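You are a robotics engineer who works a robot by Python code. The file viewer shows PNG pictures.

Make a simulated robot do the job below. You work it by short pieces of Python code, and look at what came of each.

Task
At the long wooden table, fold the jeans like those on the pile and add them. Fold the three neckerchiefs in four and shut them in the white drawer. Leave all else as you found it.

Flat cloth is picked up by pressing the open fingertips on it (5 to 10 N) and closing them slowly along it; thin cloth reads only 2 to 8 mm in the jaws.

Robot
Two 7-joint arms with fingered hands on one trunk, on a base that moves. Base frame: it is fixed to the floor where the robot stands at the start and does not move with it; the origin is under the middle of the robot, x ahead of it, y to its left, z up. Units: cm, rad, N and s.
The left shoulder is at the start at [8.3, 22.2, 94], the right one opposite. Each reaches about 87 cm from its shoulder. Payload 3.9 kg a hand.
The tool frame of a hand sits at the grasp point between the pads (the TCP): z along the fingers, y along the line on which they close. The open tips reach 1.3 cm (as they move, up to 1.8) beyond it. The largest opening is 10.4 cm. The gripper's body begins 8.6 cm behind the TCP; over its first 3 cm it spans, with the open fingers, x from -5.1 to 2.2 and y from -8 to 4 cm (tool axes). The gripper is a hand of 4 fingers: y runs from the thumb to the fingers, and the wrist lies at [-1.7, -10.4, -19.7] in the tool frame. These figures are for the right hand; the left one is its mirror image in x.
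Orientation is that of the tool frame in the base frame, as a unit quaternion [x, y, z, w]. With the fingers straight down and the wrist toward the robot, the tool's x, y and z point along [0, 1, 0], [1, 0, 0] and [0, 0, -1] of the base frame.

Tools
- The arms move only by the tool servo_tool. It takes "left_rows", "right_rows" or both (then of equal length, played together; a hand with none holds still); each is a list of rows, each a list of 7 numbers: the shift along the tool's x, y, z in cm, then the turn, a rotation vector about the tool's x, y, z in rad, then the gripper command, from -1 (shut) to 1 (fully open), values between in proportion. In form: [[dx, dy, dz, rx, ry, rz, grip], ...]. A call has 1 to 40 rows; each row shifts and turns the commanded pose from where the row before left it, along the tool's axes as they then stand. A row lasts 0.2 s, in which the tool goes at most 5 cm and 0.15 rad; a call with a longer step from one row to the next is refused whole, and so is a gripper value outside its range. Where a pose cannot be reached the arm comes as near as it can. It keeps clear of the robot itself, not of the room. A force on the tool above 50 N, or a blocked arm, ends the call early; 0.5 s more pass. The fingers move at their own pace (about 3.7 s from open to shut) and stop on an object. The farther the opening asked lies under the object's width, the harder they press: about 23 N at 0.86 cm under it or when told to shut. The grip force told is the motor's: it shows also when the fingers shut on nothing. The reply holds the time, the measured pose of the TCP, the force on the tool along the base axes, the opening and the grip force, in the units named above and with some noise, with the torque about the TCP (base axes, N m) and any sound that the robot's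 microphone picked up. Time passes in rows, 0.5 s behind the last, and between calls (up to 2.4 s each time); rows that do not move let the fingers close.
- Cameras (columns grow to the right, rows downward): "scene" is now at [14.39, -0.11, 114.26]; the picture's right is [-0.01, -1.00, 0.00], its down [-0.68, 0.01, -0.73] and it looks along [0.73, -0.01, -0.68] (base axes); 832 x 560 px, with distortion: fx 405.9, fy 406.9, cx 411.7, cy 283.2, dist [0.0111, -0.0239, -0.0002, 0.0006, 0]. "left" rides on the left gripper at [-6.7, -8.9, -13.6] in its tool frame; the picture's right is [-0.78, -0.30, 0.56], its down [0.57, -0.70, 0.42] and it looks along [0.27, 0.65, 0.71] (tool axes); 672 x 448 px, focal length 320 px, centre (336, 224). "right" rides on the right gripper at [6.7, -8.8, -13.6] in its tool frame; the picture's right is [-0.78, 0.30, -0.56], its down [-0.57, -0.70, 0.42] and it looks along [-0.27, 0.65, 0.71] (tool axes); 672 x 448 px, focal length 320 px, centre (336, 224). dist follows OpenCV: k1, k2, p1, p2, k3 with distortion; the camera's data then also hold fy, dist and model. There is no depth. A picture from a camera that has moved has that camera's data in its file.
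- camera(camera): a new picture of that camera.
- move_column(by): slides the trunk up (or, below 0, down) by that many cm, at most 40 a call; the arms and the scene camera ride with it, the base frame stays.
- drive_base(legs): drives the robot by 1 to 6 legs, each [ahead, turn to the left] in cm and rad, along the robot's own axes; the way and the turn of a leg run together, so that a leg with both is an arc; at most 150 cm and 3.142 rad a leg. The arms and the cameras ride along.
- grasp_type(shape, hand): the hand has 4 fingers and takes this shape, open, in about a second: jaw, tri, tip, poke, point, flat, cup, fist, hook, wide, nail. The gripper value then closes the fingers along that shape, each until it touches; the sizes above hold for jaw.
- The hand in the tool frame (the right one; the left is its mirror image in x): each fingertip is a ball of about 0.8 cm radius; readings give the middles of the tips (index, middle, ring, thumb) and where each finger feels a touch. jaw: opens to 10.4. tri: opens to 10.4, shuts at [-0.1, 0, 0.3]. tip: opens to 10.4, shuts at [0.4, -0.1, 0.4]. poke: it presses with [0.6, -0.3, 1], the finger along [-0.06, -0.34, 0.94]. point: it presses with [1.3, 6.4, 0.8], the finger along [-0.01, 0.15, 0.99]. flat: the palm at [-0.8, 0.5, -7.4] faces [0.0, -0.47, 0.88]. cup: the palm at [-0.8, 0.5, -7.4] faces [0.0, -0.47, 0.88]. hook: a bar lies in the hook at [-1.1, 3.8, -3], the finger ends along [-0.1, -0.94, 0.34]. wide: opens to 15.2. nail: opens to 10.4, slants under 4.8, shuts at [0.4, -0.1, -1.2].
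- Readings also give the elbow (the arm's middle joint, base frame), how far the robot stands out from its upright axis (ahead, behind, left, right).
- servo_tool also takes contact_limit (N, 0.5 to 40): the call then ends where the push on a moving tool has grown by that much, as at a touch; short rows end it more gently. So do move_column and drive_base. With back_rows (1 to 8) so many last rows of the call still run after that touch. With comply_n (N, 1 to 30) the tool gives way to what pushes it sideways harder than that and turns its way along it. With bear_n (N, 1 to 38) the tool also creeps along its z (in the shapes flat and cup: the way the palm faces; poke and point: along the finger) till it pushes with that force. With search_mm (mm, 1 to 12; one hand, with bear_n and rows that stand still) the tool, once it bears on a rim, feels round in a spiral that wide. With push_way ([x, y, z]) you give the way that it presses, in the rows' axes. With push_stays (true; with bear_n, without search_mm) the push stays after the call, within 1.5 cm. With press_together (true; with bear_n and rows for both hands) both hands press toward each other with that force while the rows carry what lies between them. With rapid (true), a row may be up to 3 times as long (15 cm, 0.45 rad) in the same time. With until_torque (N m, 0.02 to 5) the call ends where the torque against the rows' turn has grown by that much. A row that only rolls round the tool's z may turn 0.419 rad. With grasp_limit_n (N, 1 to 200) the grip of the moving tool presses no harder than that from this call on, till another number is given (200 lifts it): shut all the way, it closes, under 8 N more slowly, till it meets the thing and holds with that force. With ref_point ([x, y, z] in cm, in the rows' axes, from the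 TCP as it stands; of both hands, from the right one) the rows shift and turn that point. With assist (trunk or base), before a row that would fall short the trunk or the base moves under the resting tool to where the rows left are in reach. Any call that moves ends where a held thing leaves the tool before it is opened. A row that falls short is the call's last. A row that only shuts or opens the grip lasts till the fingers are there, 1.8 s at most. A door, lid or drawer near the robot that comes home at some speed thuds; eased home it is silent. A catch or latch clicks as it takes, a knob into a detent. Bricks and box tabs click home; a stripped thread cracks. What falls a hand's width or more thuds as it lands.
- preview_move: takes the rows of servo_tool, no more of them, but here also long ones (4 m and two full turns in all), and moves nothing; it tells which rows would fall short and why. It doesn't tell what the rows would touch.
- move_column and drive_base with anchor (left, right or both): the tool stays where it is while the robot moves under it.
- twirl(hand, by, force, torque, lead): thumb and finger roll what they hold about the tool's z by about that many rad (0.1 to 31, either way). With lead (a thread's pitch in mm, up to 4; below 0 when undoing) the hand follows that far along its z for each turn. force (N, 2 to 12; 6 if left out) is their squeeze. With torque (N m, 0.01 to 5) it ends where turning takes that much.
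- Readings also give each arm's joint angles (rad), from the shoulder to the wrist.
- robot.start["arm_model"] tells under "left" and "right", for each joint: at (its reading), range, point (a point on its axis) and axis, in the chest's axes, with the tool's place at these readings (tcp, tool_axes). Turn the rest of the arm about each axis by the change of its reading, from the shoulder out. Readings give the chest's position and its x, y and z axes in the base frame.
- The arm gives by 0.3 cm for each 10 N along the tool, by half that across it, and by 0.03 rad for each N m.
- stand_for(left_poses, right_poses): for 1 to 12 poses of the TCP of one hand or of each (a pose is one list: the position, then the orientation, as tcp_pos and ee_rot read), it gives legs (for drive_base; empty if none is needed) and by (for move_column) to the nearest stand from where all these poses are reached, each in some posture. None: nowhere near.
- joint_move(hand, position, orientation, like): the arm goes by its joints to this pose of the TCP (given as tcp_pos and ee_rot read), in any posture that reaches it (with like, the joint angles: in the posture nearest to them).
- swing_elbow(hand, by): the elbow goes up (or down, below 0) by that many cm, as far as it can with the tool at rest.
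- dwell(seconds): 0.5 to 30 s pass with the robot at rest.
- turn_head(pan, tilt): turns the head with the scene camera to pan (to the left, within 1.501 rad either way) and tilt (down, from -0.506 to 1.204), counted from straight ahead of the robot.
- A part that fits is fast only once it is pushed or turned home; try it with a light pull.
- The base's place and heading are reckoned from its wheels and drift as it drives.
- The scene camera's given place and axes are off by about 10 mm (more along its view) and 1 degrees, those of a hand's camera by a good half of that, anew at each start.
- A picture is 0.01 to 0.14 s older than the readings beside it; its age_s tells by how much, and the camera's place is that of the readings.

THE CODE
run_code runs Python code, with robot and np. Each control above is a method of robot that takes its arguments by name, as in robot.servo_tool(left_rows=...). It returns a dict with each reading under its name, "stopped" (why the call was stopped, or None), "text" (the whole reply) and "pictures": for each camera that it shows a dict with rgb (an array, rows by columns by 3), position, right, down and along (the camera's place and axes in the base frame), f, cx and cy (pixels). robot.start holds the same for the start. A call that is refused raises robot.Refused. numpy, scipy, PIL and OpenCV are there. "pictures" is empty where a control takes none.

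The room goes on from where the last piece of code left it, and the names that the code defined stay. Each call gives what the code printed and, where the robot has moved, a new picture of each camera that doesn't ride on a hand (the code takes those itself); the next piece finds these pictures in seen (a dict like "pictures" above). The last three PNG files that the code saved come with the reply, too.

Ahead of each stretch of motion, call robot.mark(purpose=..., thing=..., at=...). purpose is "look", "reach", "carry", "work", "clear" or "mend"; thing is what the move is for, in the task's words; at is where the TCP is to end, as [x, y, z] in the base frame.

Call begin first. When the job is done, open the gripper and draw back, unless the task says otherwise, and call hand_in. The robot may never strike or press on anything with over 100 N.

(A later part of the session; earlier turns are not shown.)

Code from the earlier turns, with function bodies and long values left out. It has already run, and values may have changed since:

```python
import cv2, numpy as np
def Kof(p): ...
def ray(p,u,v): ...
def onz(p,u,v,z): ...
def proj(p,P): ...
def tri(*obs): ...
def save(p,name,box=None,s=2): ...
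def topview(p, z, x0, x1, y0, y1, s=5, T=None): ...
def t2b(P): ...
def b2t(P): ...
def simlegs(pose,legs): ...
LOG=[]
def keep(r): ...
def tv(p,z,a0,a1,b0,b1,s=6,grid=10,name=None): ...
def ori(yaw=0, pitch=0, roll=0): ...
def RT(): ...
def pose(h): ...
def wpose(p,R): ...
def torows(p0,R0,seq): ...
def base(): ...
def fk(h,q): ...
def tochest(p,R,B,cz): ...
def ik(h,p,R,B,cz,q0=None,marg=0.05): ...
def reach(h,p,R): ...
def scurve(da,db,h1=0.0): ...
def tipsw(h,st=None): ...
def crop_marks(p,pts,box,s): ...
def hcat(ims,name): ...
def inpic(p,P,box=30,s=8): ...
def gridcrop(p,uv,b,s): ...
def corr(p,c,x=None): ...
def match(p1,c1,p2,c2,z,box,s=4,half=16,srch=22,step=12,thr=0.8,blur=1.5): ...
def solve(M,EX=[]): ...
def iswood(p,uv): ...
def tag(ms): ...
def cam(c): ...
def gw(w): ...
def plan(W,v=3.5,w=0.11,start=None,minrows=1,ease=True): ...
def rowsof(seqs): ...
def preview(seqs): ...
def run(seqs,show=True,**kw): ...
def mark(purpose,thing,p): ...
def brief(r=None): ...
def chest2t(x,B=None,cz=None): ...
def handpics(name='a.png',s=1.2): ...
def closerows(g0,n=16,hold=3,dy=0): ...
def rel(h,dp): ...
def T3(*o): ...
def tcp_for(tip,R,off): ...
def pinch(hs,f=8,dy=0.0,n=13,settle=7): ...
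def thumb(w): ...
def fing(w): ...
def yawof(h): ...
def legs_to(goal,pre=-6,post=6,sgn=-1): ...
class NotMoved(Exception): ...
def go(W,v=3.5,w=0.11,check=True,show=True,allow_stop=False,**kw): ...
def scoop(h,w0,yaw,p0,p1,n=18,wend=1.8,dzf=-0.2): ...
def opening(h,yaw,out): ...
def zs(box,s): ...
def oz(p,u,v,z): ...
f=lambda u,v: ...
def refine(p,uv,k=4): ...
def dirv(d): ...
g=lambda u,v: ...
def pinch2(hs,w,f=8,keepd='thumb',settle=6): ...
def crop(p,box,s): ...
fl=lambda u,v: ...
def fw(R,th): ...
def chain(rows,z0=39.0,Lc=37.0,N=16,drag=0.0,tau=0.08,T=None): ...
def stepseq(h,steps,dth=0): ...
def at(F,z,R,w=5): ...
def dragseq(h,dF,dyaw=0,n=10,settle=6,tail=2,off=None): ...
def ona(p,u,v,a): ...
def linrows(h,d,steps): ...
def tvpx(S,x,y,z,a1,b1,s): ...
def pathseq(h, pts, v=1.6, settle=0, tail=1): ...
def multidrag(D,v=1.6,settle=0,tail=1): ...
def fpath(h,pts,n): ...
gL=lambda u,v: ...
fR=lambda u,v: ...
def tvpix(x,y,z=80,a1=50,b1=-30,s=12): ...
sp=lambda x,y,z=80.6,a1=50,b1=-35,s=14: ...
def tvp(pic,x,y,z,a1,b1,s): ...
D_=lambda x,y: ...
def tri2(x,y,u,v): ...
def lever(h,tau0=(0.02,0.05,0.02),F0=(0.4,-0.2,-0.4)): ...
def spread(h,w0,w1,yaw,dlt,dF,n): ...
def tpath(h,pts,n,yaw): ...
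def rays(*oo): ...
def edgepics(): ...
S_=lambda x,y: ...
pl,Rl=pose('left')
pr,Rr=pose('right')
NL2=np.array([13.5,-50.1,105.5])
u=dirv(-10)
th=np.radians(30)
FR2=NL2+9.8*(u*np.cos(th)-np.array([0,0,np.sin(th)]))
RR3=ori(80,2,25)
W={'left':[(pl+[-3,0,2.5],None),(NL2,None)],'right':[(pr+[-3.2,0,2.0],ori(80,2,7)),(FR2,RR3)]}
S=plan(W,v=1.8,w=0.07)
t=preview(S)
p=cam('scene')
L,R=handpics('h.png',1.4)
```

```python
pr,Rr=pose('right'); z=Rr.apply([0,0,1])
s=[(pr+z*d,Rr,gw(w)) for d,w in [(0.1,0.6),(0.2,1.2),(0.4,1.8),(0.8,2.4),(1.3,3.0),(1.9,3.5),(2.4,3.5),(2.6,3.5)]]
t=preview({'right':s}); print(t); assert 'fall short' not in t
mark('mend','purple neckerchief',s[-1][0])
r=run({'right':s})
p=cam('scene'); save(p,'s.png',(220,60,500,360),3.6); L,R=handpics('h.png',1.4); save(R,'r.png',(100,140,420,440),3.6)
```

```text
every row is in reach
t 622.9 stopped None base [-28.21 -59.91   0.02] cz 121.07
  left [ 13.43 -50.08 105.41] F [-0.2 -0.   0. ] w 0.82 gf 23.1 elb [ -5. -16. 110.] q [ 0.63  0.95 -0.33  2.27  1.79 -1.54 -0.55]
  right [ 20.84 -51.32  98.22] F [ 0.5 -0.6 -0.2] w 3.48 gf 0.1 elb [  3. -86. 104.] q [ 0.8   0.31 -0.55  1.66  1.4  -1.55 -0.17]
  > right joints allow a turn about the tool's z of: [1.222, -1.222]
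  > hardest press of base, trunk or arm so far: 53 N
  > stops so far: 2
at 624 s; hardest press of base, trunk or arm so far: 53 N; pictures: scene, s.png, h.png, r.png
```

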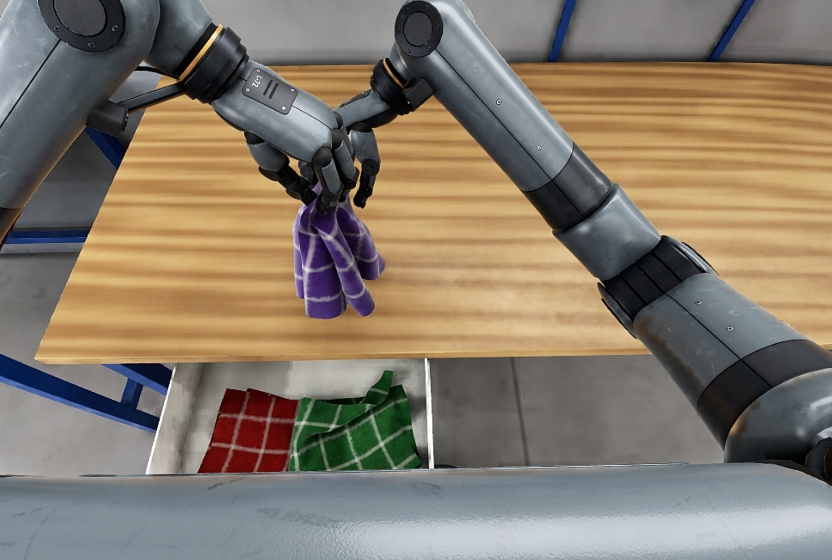

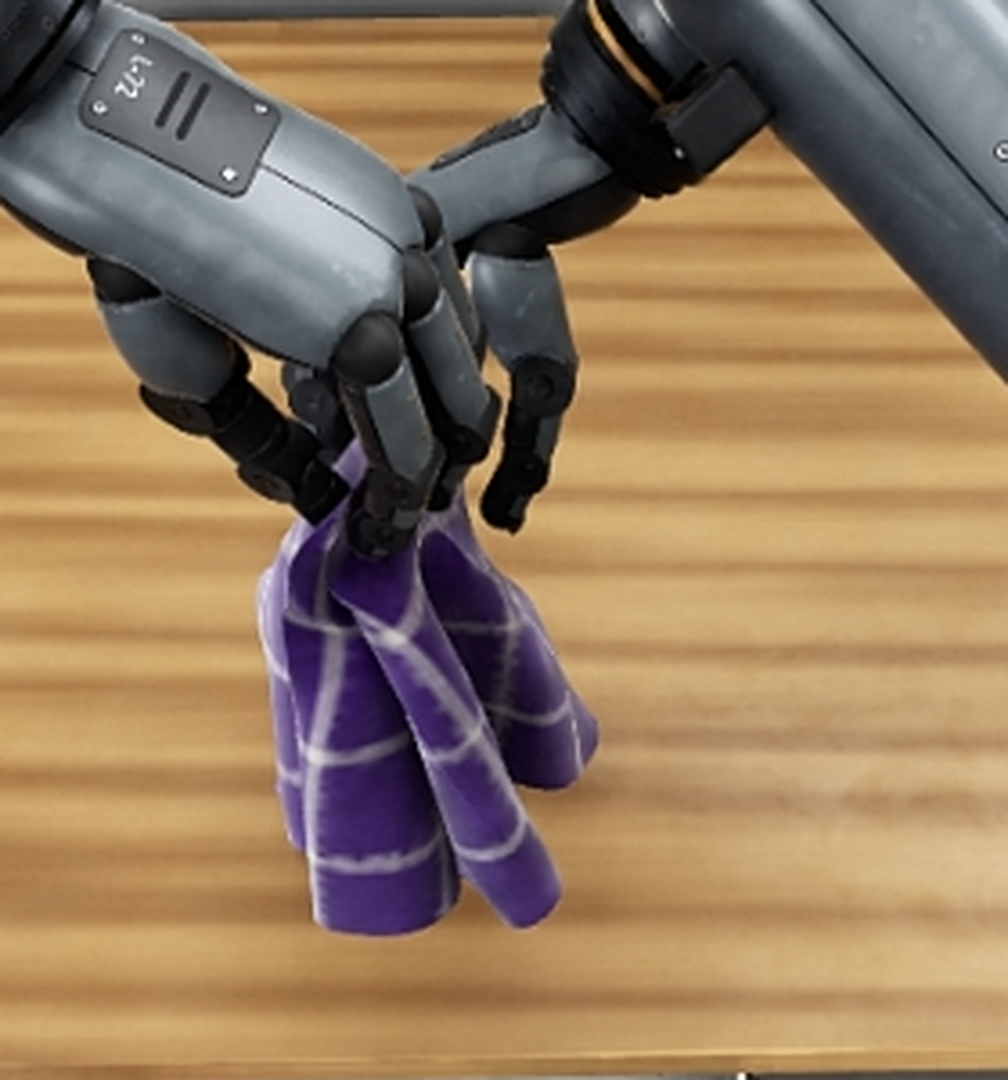

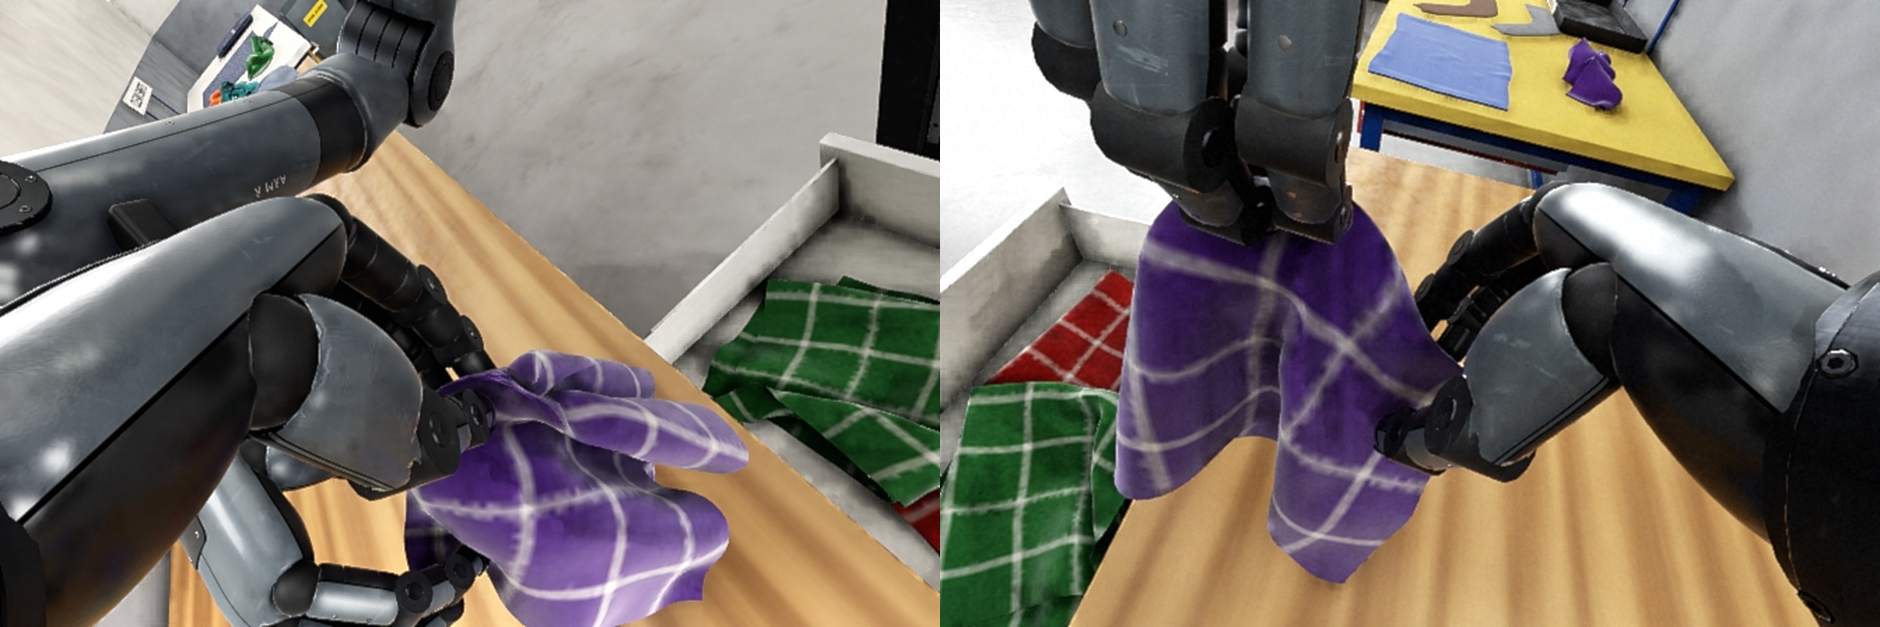

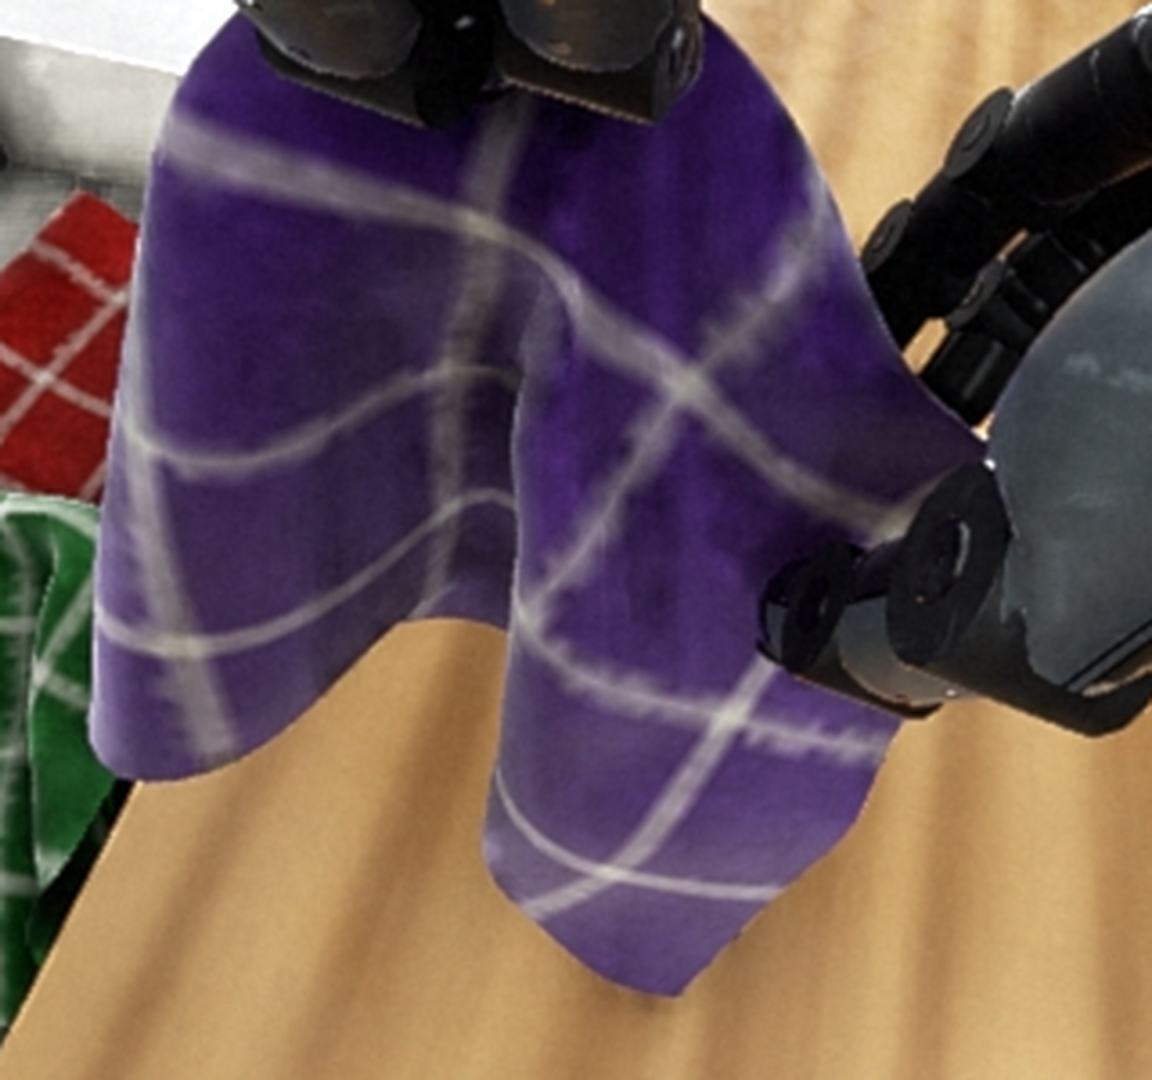

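```python
pr,Rr=pose('right')
def ony(pic,u,v,y):
    o=b2t(pic['position']); d=oz(pic,u,v,0)-o
    if oz(pic,u,v,0)[2]-o[2]>0: pass
    _,rr=ray(pic,u,v); d=RT().inv().apply(rr)
    o_=Rr.inv().apply(o-pr); d_=Rr.inv().apply(d); q=o_+d_*(y-o_[1])/d_[1]; return np.round(q,1),np.round(pr+Rr.apply(q),1)
C_=lambda x,y:(R,100+x/3.6,140+y/3.6)
for nm,xy,y in [('ridge a',(740,45),0),('ridge line2',(828,200),0),('ridge b',(880,320),0),('ridge c',(930,395),0),('ridge d',(985,440),0),('L5 x l2',(685,385),-1.3),('L5 x l1',(900,527),-1.0),('L6 x l1',(728,715),-3),('L6 edge',(882,750),-2)]:
    print(nm,*ony(*C_(*xy),y))
for nm,uv,y in [('L3 x l2',(530,512),2.5),('L3 x l1',(520,590),2.5),('ridge l2',(415,487),0),('L2 x l1',(612,586),3)]:
    print(nm,*ony(*gL(*uv),y))
print(np.round([b2t(x) for x in tipsw('right')],2)); print(np.round([b2t(x) for x in tipsw('left')],2))
save(L,'l.png',(250,280,550,448),4.5)
```

```text
ridge a [ 6.1  0.  -5.3] [ 17.5 -51.  105.6]
ridge line2 [ 4.1  0.  -4.2] [ 18.9 -51.2 103.8]
ridge b [ 2.3  0.  -3. ] [ 20.  -51.3 101.9]
ridge c [ 0.9  0.  -2.3] [ 21.  -51.4 100.7]
ridge d [-0.2  0.  -2.2] [ 21.9 -51.6 100.2]
L5 x l2 [ 3.9 -1.3 -1. ] [ 17.6 -52.1 100.7]
L5 x l1 [-0.2 -1.  -0.6] [ 21.1 -52.4  98.7]
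L6 x l1 [-0.6 -3.   4. ] [ 19.2 -54.   94.3]
L6 edge [-3.8 -2.   4.2] [ 22.2 -53.4  92.7]
L3 x l2 [6.1 2.5 0.7] [ 15.5 -47.9 100.2]
L3 x l1 [-4.1  2.5  6.9] [ 22.2 -48.8  90.3]
ridge l2 [ 3.8  0.  -3.2] [ 18.7 -51.1 102.7]
L2 x l1 [-4.8  3.  15.3] [ 19.4 -47.5  82.4]
[[ 20.23 -48.67  98.37]
 [ 22.05 -49.03  97.42]
 [ 24.13 -49.26  96.86]
 [ 20.2  -53.86  97.75]]
[[ 12.48 -50.99 105.11]
 [ 14.35 -51.41 105.17]
 [ 16.2  -51.51 105.32]
 [ 13.51 -49.65 105.4 ]]
at 624 s; hardest press of base, trunk or arm so far: 53 N; pictures: l.png
```

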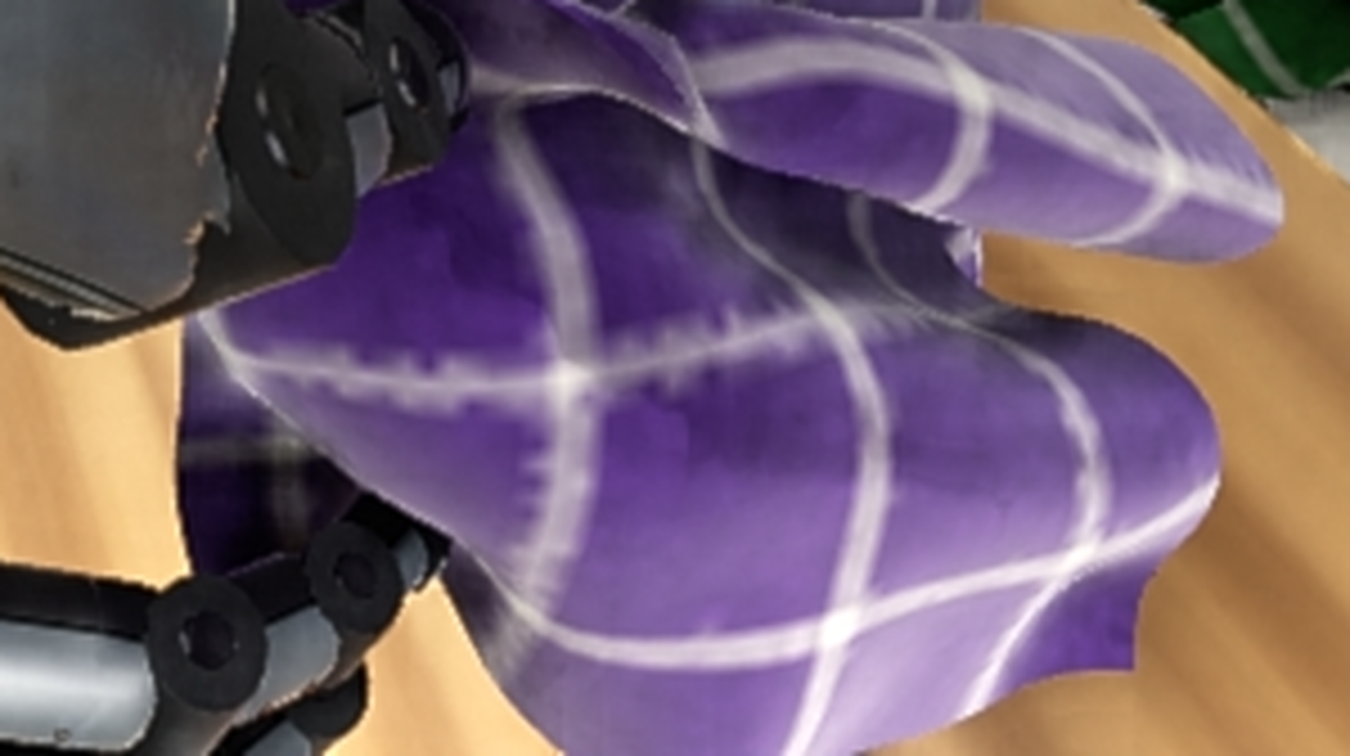

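```python
pr,Rr=pose('right'); z=Rr.apply([0,0,1]); x=Rr.apply([1,0,0])
s=[(pr+z*d+x*d*0.3,Rr,gw(w)) for d,w in [(0.4,3.5),(0.9,3.4),(1.1,2.9),(1.1,2.3),(1.1,1.7),(1.1,1.1),(1.1,0.5),(1.1,0),(1.1,0),(1.1,0),(1.1,0)]]
mark('mend','purple neckerchief',s[-1][0])
r=run({'right':s})
print([l for l in LOG[-1].split('\n') if 'fingertips' in l or 'touch' in l])
p=cam('scene'); L,R=handpics('h.png',1.4)
```

```text
t 626.6 stopped None base [-28.21 -59.91   0.02] cz 121.07
  left [ 13.43 -50.09 105.4 ] F [-0.1 -0.1 -0.3] w 0.82 gf 23.1 elb [ -5. -16. 110.] q [ 0.63  0.95 -0.33  2.27  1.79 -1.54 -0.55]
  right [ 20.11 -51.13  97.34] F [ 0.2 -0.4 -0.1] w 0.68 gf 23.0 elb [  3. -86. 103.] q [ 0.77  0.32 -0.56  1.68  1.38 -1.53 -0.16]
  > left_mean force: [-0.1, -0.07, -0.27]
  > right_mean force: [0.44, -0.22, -0.18]
  > right joints allow a turn about the tool's z of: [1.047, -1.396]
  > hardest press of base, trunk or arm so far: 53 N
  > stops so far: 2
['left_fingertips: [[-0.79, 1.05, 0.32], [1.13, 1.15, 0.28], [2.97, 0.93, 0.14], [0.0, -0.44, 0.0]]', 'right_fingertips: [[0.82, 1.13, 0.36], [-1.12, 1.25, 0.42], [-2.98, 0.68, -0.04], [0.16, -0.33, 0.01]]']
at 627 s; hardest press of base, trunk or arm so far: 53 N; pictures: scene, h.png
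```

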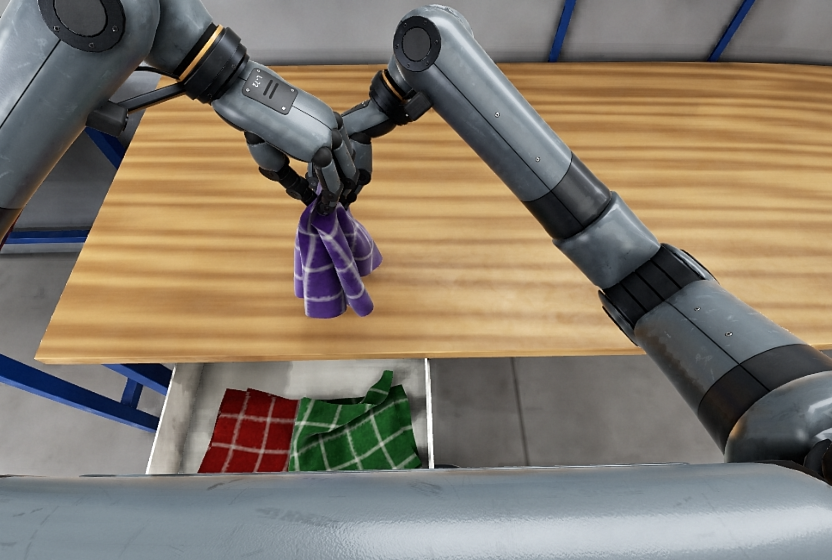

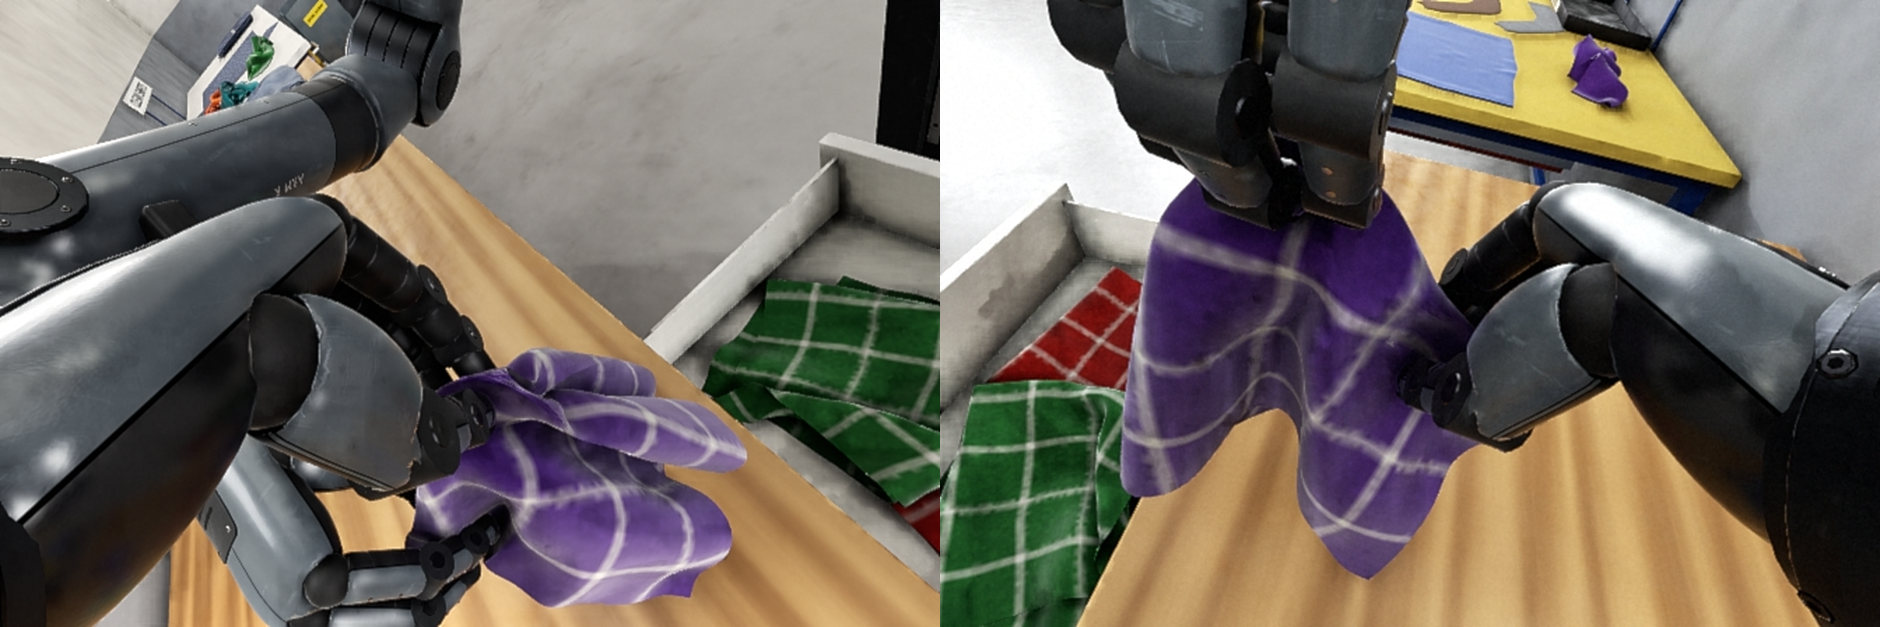

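```python
pl,Rl=pose('left'); pr,Rr=pose('right')
def pair(N,th,yaw,d=10.2):
    return np.array(N)+d*(dirv(yaw)*np.cos(np.radians(th))-np.array([0,0,np.sin(np.radians(th))]))
Ns=[(13,-52,105),(11.5,-58,104.5),(10,-66,104)]
W={'left':[(Ns[0],ori(-98,2)),(Ns[1],ori(-94,1)),(Ns[2],ori(-90,0))],
   'right':[(pair(Ns[0],37,-8,10.4),ori(82,2,19)),(pair(Ns[1],22,-4,10.3),ori(86,1,9)),(pair(Ns[2],11,0,10.2),ori(90,0,0))]}
S=plan(W,v=1.7,w=0.07); t=preview(S); print(t,len(S['left'])); assert 'fall short' not in t
mark('carry','purple neckerchief',W['right'][-1][0])
r=run(S)
p=cam('scene'); save(p,'s.png',(320,60,620,380),3.4); L,R=handpics('h.png',1.4)
```

```text
every row is in reach 12
t 630.1 stopped None base [-28.21 -59.91   0.02] cz 121.07
  left [ 10.07 -66.08 104.04] F [-0.4 -0.2  0.6] w 0.82 gf 23.2 elb [  2. -25. 109.] q [ 0.88  0.65 -0.77  2.31  1.33 -1.4  -0.01]
  right [ 19.98 -66.02 102.06] F [ 0.5 -0.2 -0.8] w 0.65 gf 23.6 elb [ -1. -97. 104.] q [ 0.61  0.66 -0.35  2.11  1.41 -1.64 -0.44]
  > left joints allow a turn about the tool's z of: [1.571, -2.269]
  > right joints allow a turn about the tool's z of: [1.396, -2.269]
  > hardest press of base, trunk or arm so far: 53 N
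  > stops so far: 2
at 631 s; hardest press of base, trunk or arm so far: 53 N; pictures: scene, s.png, h.png
```

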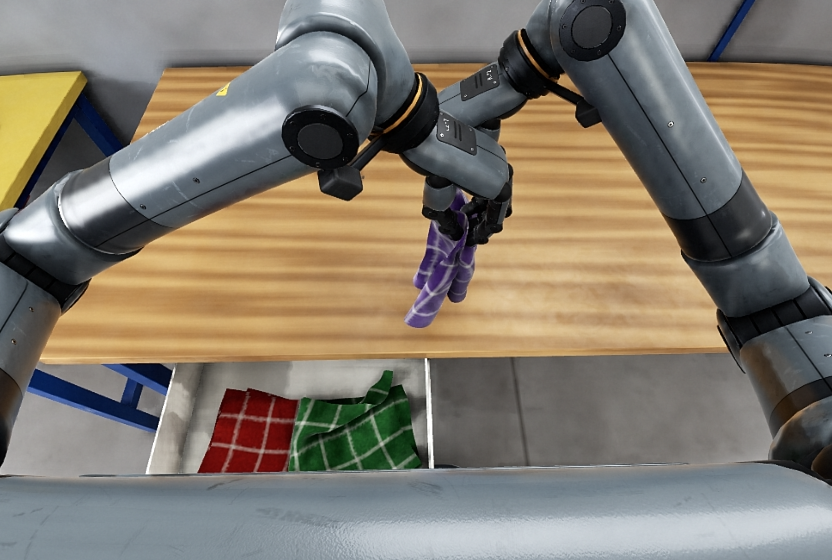

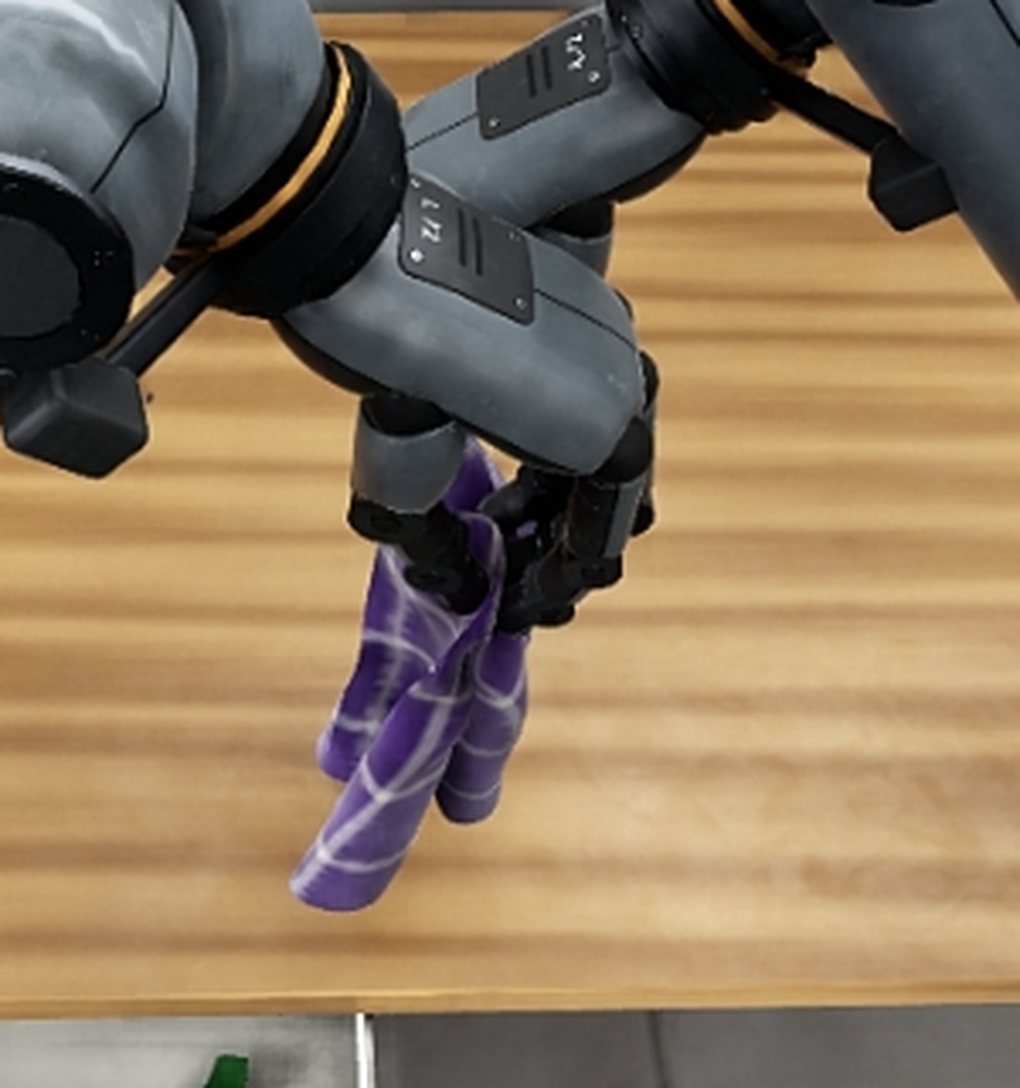

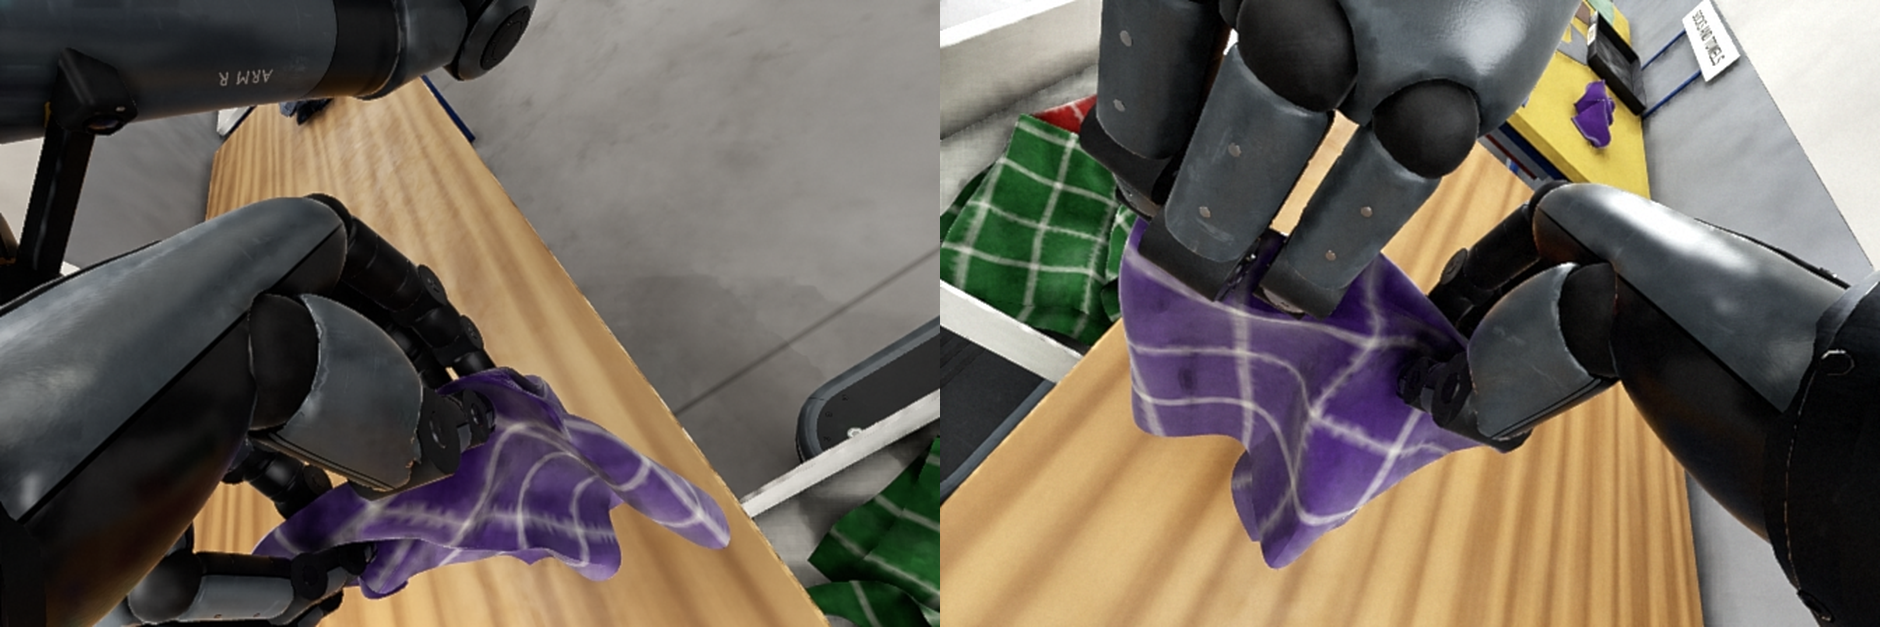

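```python
save(L,'l.png',(160,230,540,448),3.6); save(R,'r.png',(110,140,420,420),4)
S_=lambda x,y:(p,320+x/3.4-0.35,60+y/3.4-0.35)
for nm,a,b in [('tubeL end',gL(725,543),S_(300,885)),('far-left bulge',gL(612,572),S_(322,755)),('tubeR end',fR(1150,433),S_(497,800)),('x',fR(1240,505),S_(335,775)),('x2',fR(1240,505),gL(612,572)),('y',fR(1277,567),gL(531,566))]:
    X,e=T3(a,b); print(nm,np.round(X,1),e)
```

```text
tubeL end [  6.3 -60.4  90. ] [0.01, 0.01]
far-left bulge [ 12.1 -61.4  90.3] [0.09, 0.09]
tubeR end [ 11.9 -68.9  86.6] [0.08, 0.08]
x [ 23.4 -63.9  65.7] [2.03, 2.03]
x2 [ 21.9 -65.4  62.1] [1.12, 1.12]
y [ 28.5 -69.2  65.4] [0.28, 0.28]
at 631 s; hardest press of base, trunk or arm so far: 53 N; pictures: l.png, r.png
```

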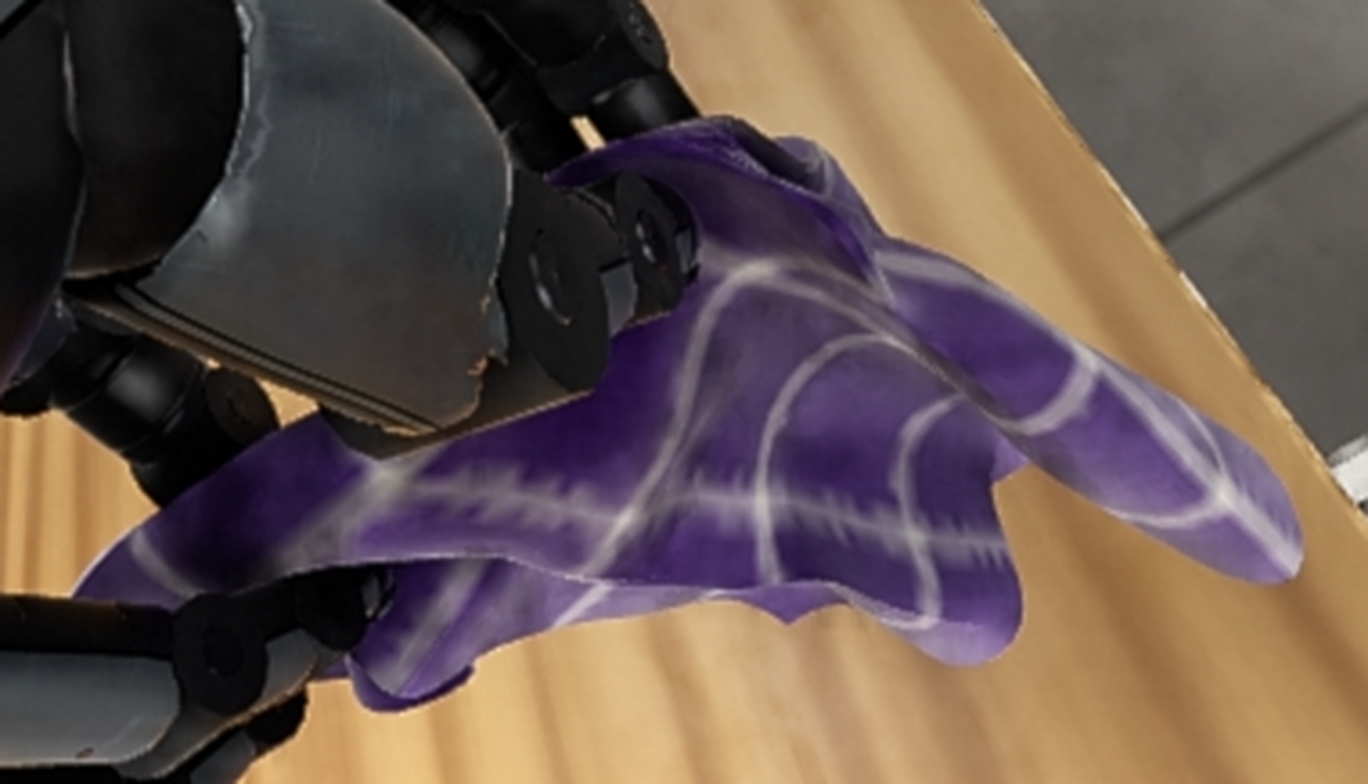

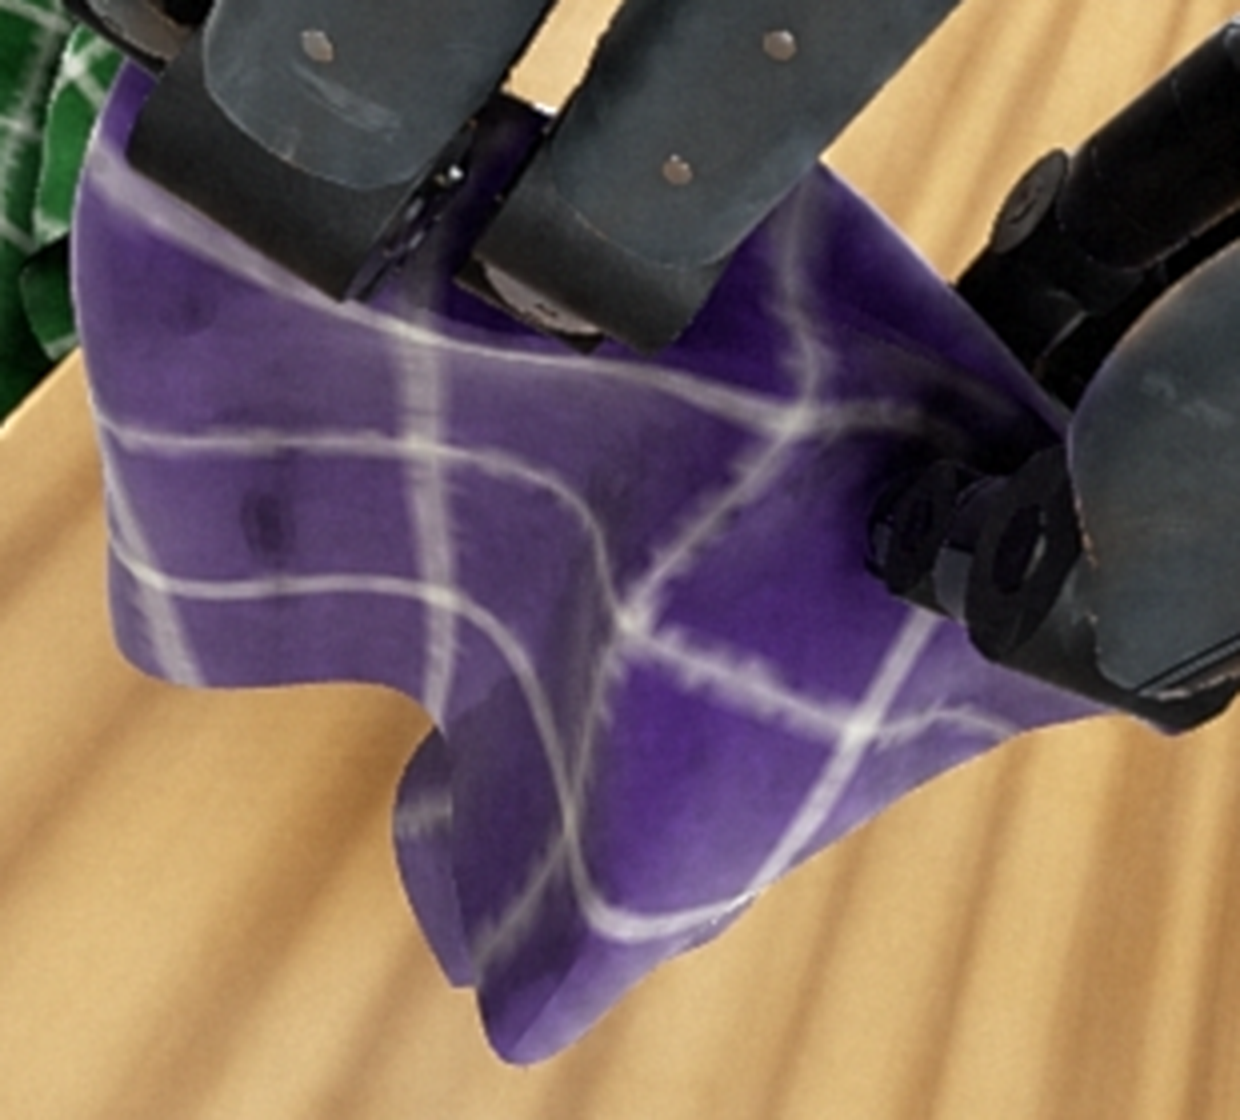

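```python
Lc=lambda x,y:(L,160+x/3.6,230+y/3.6); Rc=lambda x,y:(R,110+x/4,140+y/4)
for nm,a,b in [('c1',Lc(790,622),Rc(455,985)),('c2',Lc(790,622),Rc(525,1063)),('c3',Lc(790,622),Rc(715,940)),('l2 end',Lc(1005,550),Rc(455,985))]:
    X,e=T3(a,b); print(nm,np.round(X,1),e)
for nm,o in [('L corner',Lc(790,622)),('R peek corner',Rc(455,985)),('R peek line',Rc(400,818)),('R cone tip',Rc(525,1063)),('R l2 end',Rc(480,965)),('R l3 end',Rc(440,720)),('R tube',Rc(185,680))]:
    print(nm,[np.round(oz(*o,z),1) for z in (91,88,85)])
print(b2t(L['position']),b2t(R['position']))
```

```text
c1 [ 24.7 -68.4  71.1] [0.74, 0.74]
c2 [ 28.4 -69.3  65.5] [0.44, 0.44]
c3 [ 25.6 -66.5  77.9] [3.05, 3.05]
l2 end [ 21.9 -68.1  64.1] [3.67, 3.67]
L corner [array([ 16.1, -63.5,  91. ]), array([ 17.5, -64.2,  88. ]), array([ 18.9, -64.9,  85. ])]
R peek corner [array([ 19.2, -72. ,  91. ]), array([ 20. , -71.5,  88. ]), array([ 20.7, -71. ,  85. ])]
R peek line [array([ 16.9, -70. ,  91. ]), array([ 17.4, -69.3,  88. ]), array([ 17.8, -68.6,  85. ])]
R cone tip [array([ 21. , -72.6,  91. ]), array([ 21.9, -72.2,  88. ]), array([ 22.9, -71.8,  85. ])]
R l2 end [array([ 19.5, -71.5,  91. ]), array([ 20.2, -71. ,  88. ]), array([ 21. , -70.5,  85. ])]
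R l3 end [array([ 16.7, -68.2,  91. ]), array([ 17.1, -67.3,  88. ]), array([ 17.5, -66.4,  85. ])]
R tube [array([ 12.5, -69.7,  91. ]), array([ 12.5, -69. ,  88. ]), array([ 12.4, -68.2,  85. ])]
[  3.74 -57.36 117.57] [ 13.19 -76.04 116.27]
at 631 s; hardest press of base, trunk or arm so far: 53 N; pictures: none, as the robot has not moved
```

```python
N=(9,-74,103)
W={'left':[(N,ori(-90,0,18))],'right':[(pair(N,8,0,10.5),ori(90,0,-22))]}
S=plan(W,v=1.5,w=0.06); t=preview(S); print(t,len(S['left'])); assert 'fall short' not in t
mark('carry','purple neckerchief',W['right'][-1][0])
r=run(S)
p=cam('scene'); save(p,'s.png',(380,60,680,380),3.4); L,R=handpics('h.png',1.4)
```

```text
every row is in reach 8
t 633.2 stopped None base [-28.21 -59.91   0.02] cz 121.07
  left [  9.02 -73.99 102.95] F [-0.4 -0.2  0. ] w 0.82 gf 22.8 elb [  5. -31. 109.] q [ 1.01  0.47 -1.08  2.31  0.82 -1.35  0.15]
  right [ 19.36 -74.1  101.56] F [ 0.7 -0.1 -0.5] w 0.65 gf 23.0 elb [ -11. -103.  102.] q [ 0.23  0.82 -0.13  2.41  1.25 -1.45 -0.74]
  > left joints allow a turn about the tool's z of: [1.396, -1.396]
  > right joints allow a turn about the tool's z of: [0.349, -2.094]
  > hardest press of base, trunk or arm so far: 53 N
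  > stops so far: 2
at 634 s; hardest press of base, trunk or arm so far: 53 N; pictures: scene, s.png, h.png
```

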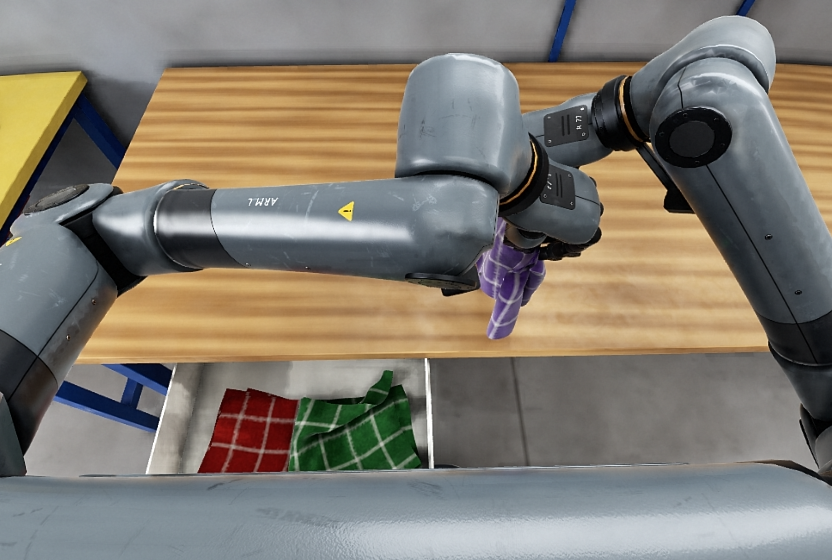

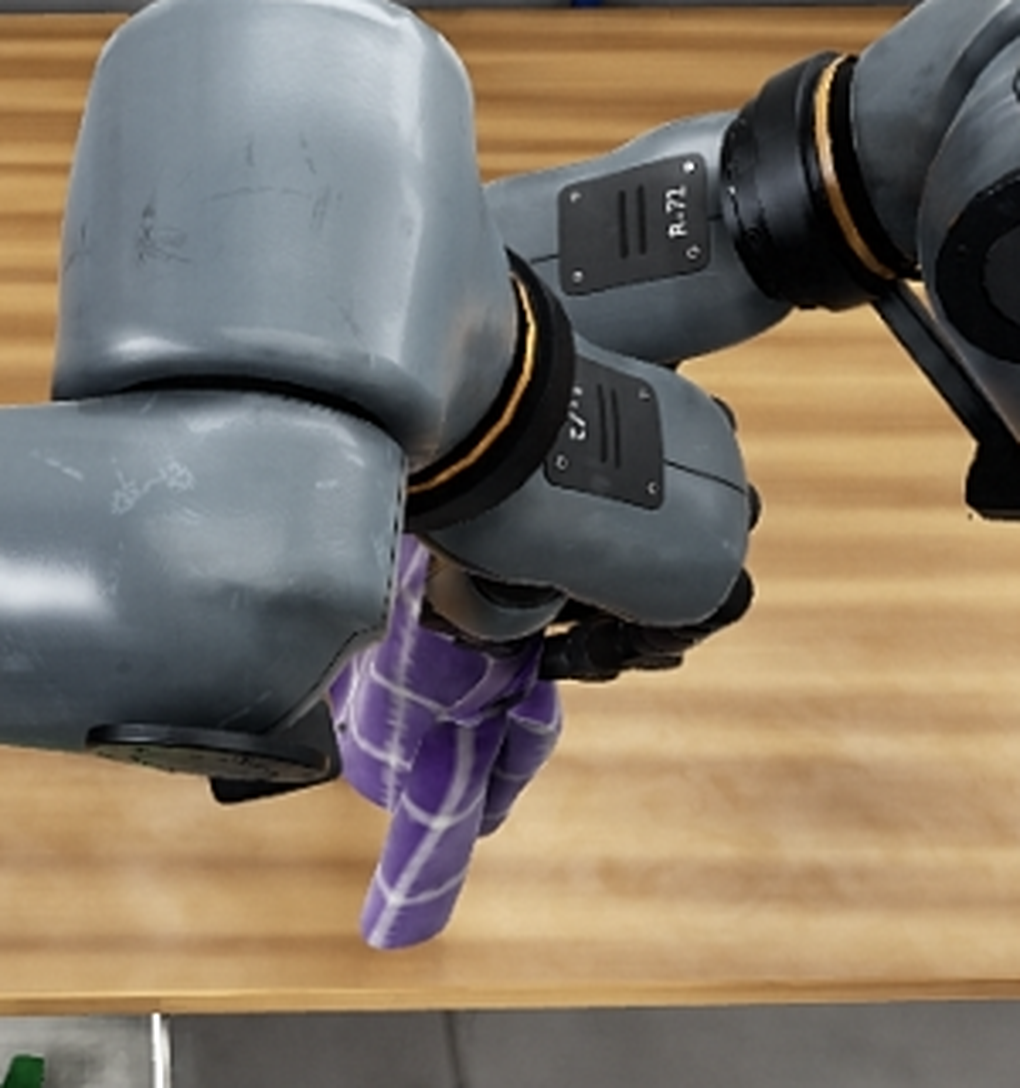

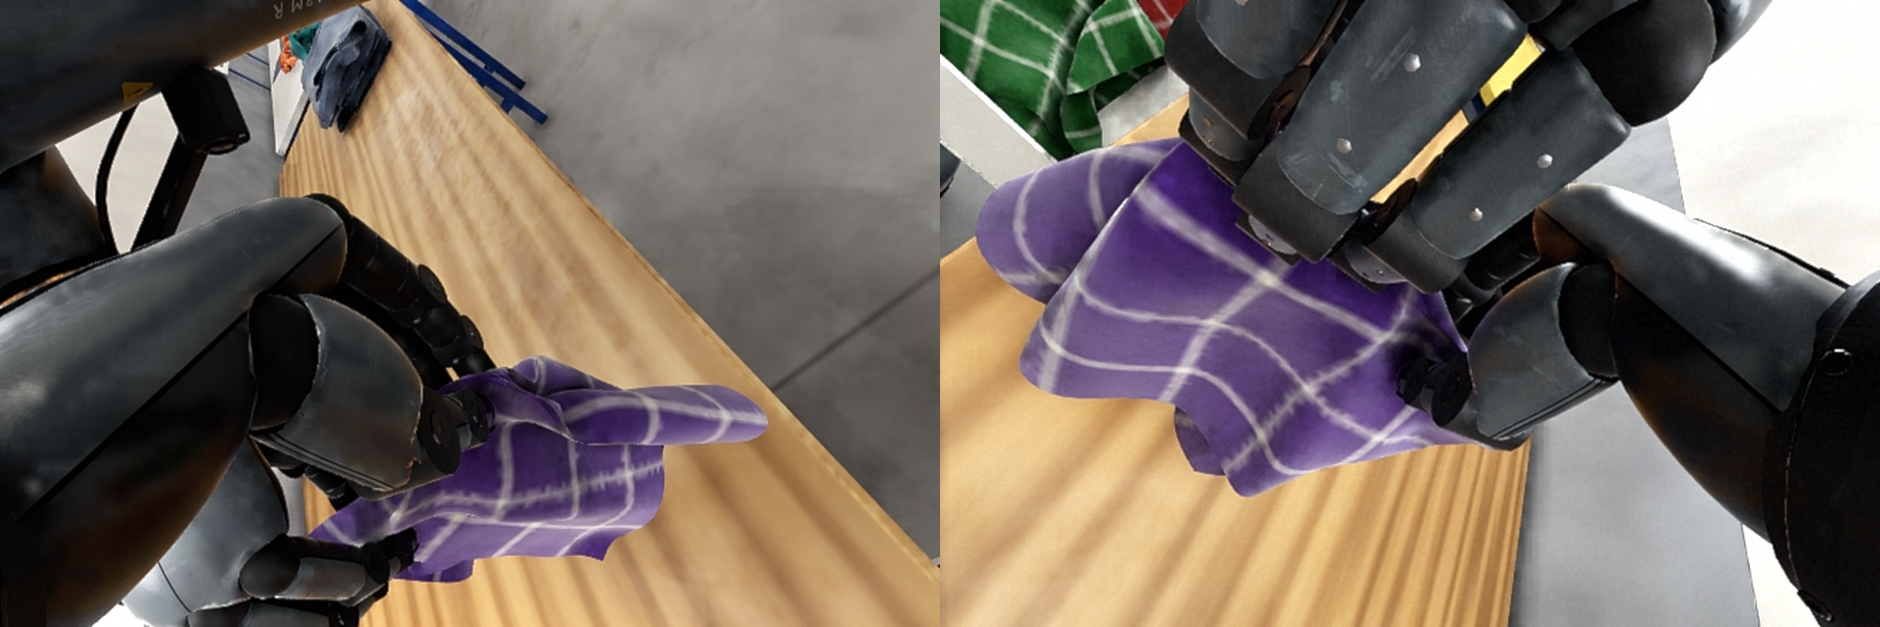

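```python
mark('carry','purple neckerchief',(-2.2,-73,84.5))
r=keep(robot.drive_base(legs=[[-16.3,0]],contact_limit=15)); brief()
Ns=[(-11.5,-75,100),(-12.3,-75,92),(-12.3,-73,85)]
W={'left':[(N,ori(-90,0,18)) for N in Ns],'right':[(pair(N,8,0,10.5),ori(90,0,-22)) for N in Ns]}
S=plan(W,v=2.2); t=preview(S); print(t,len(S['left']))
if 'fall short' not in t: r=run(S)
p=cam('scene'); L,R=handpics('h.png',1.4)
```

```text
t 637.6 stopped None base [-44.07 -60.48   0.03] cz 121.06
  left [ -7.08 -74.42 102.97] F [-0.5 -0.1 -0.2] w 0.82 gf 23.7 elb [-11. -31. 109.] q [ 1.01  0.47 -1.08  2.31  0.82 -1.35  0.15]
  right [  3.37 -74.56 101.54] F [ 0.2 -0.3 -0.7] w 0.65 gf 23.7 elb [ -27. -103.  102.] q [ 0.24  0.82 -0.13  2.41  1.25 -1.45 -0.74]
  > hardest press of base, trunk or arm so far: 53 N
  > stops so far: 2
every row is in reach 11
t 640.5 stopped None base [-44.06 -60.48   0.03] cz 121.07
  left [-12.25 -72.94  84.97] F [-0.3 -0.2 -0.1] w 0.82 gf 22.9 elb [-17. -28. 102.] q [ 0.73  0.54 -1.5   2.22  0.29 -1.04  0.21]
  right [ -1.84 -72.97  83.47] F [ 0.5 -0.2 -0.4] w 0.65 gf 22.9 elb [-41. -89.  93.] q [-0.24  0.24 -0.25  2.31  0.69 -1.45 -1.27]
  > left joints allow a turn about the tool's z of: [1.222, -1.396]
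  > right joints allow a turn about the tool's z of: [0.698, -2.094]
  > hardest press of base, trunk or arm so far: 53 N
  > stops so far: 2
at 641 s; hardest press of base, trunk or arm so far: 53 N; pictures: scene, h.png
```

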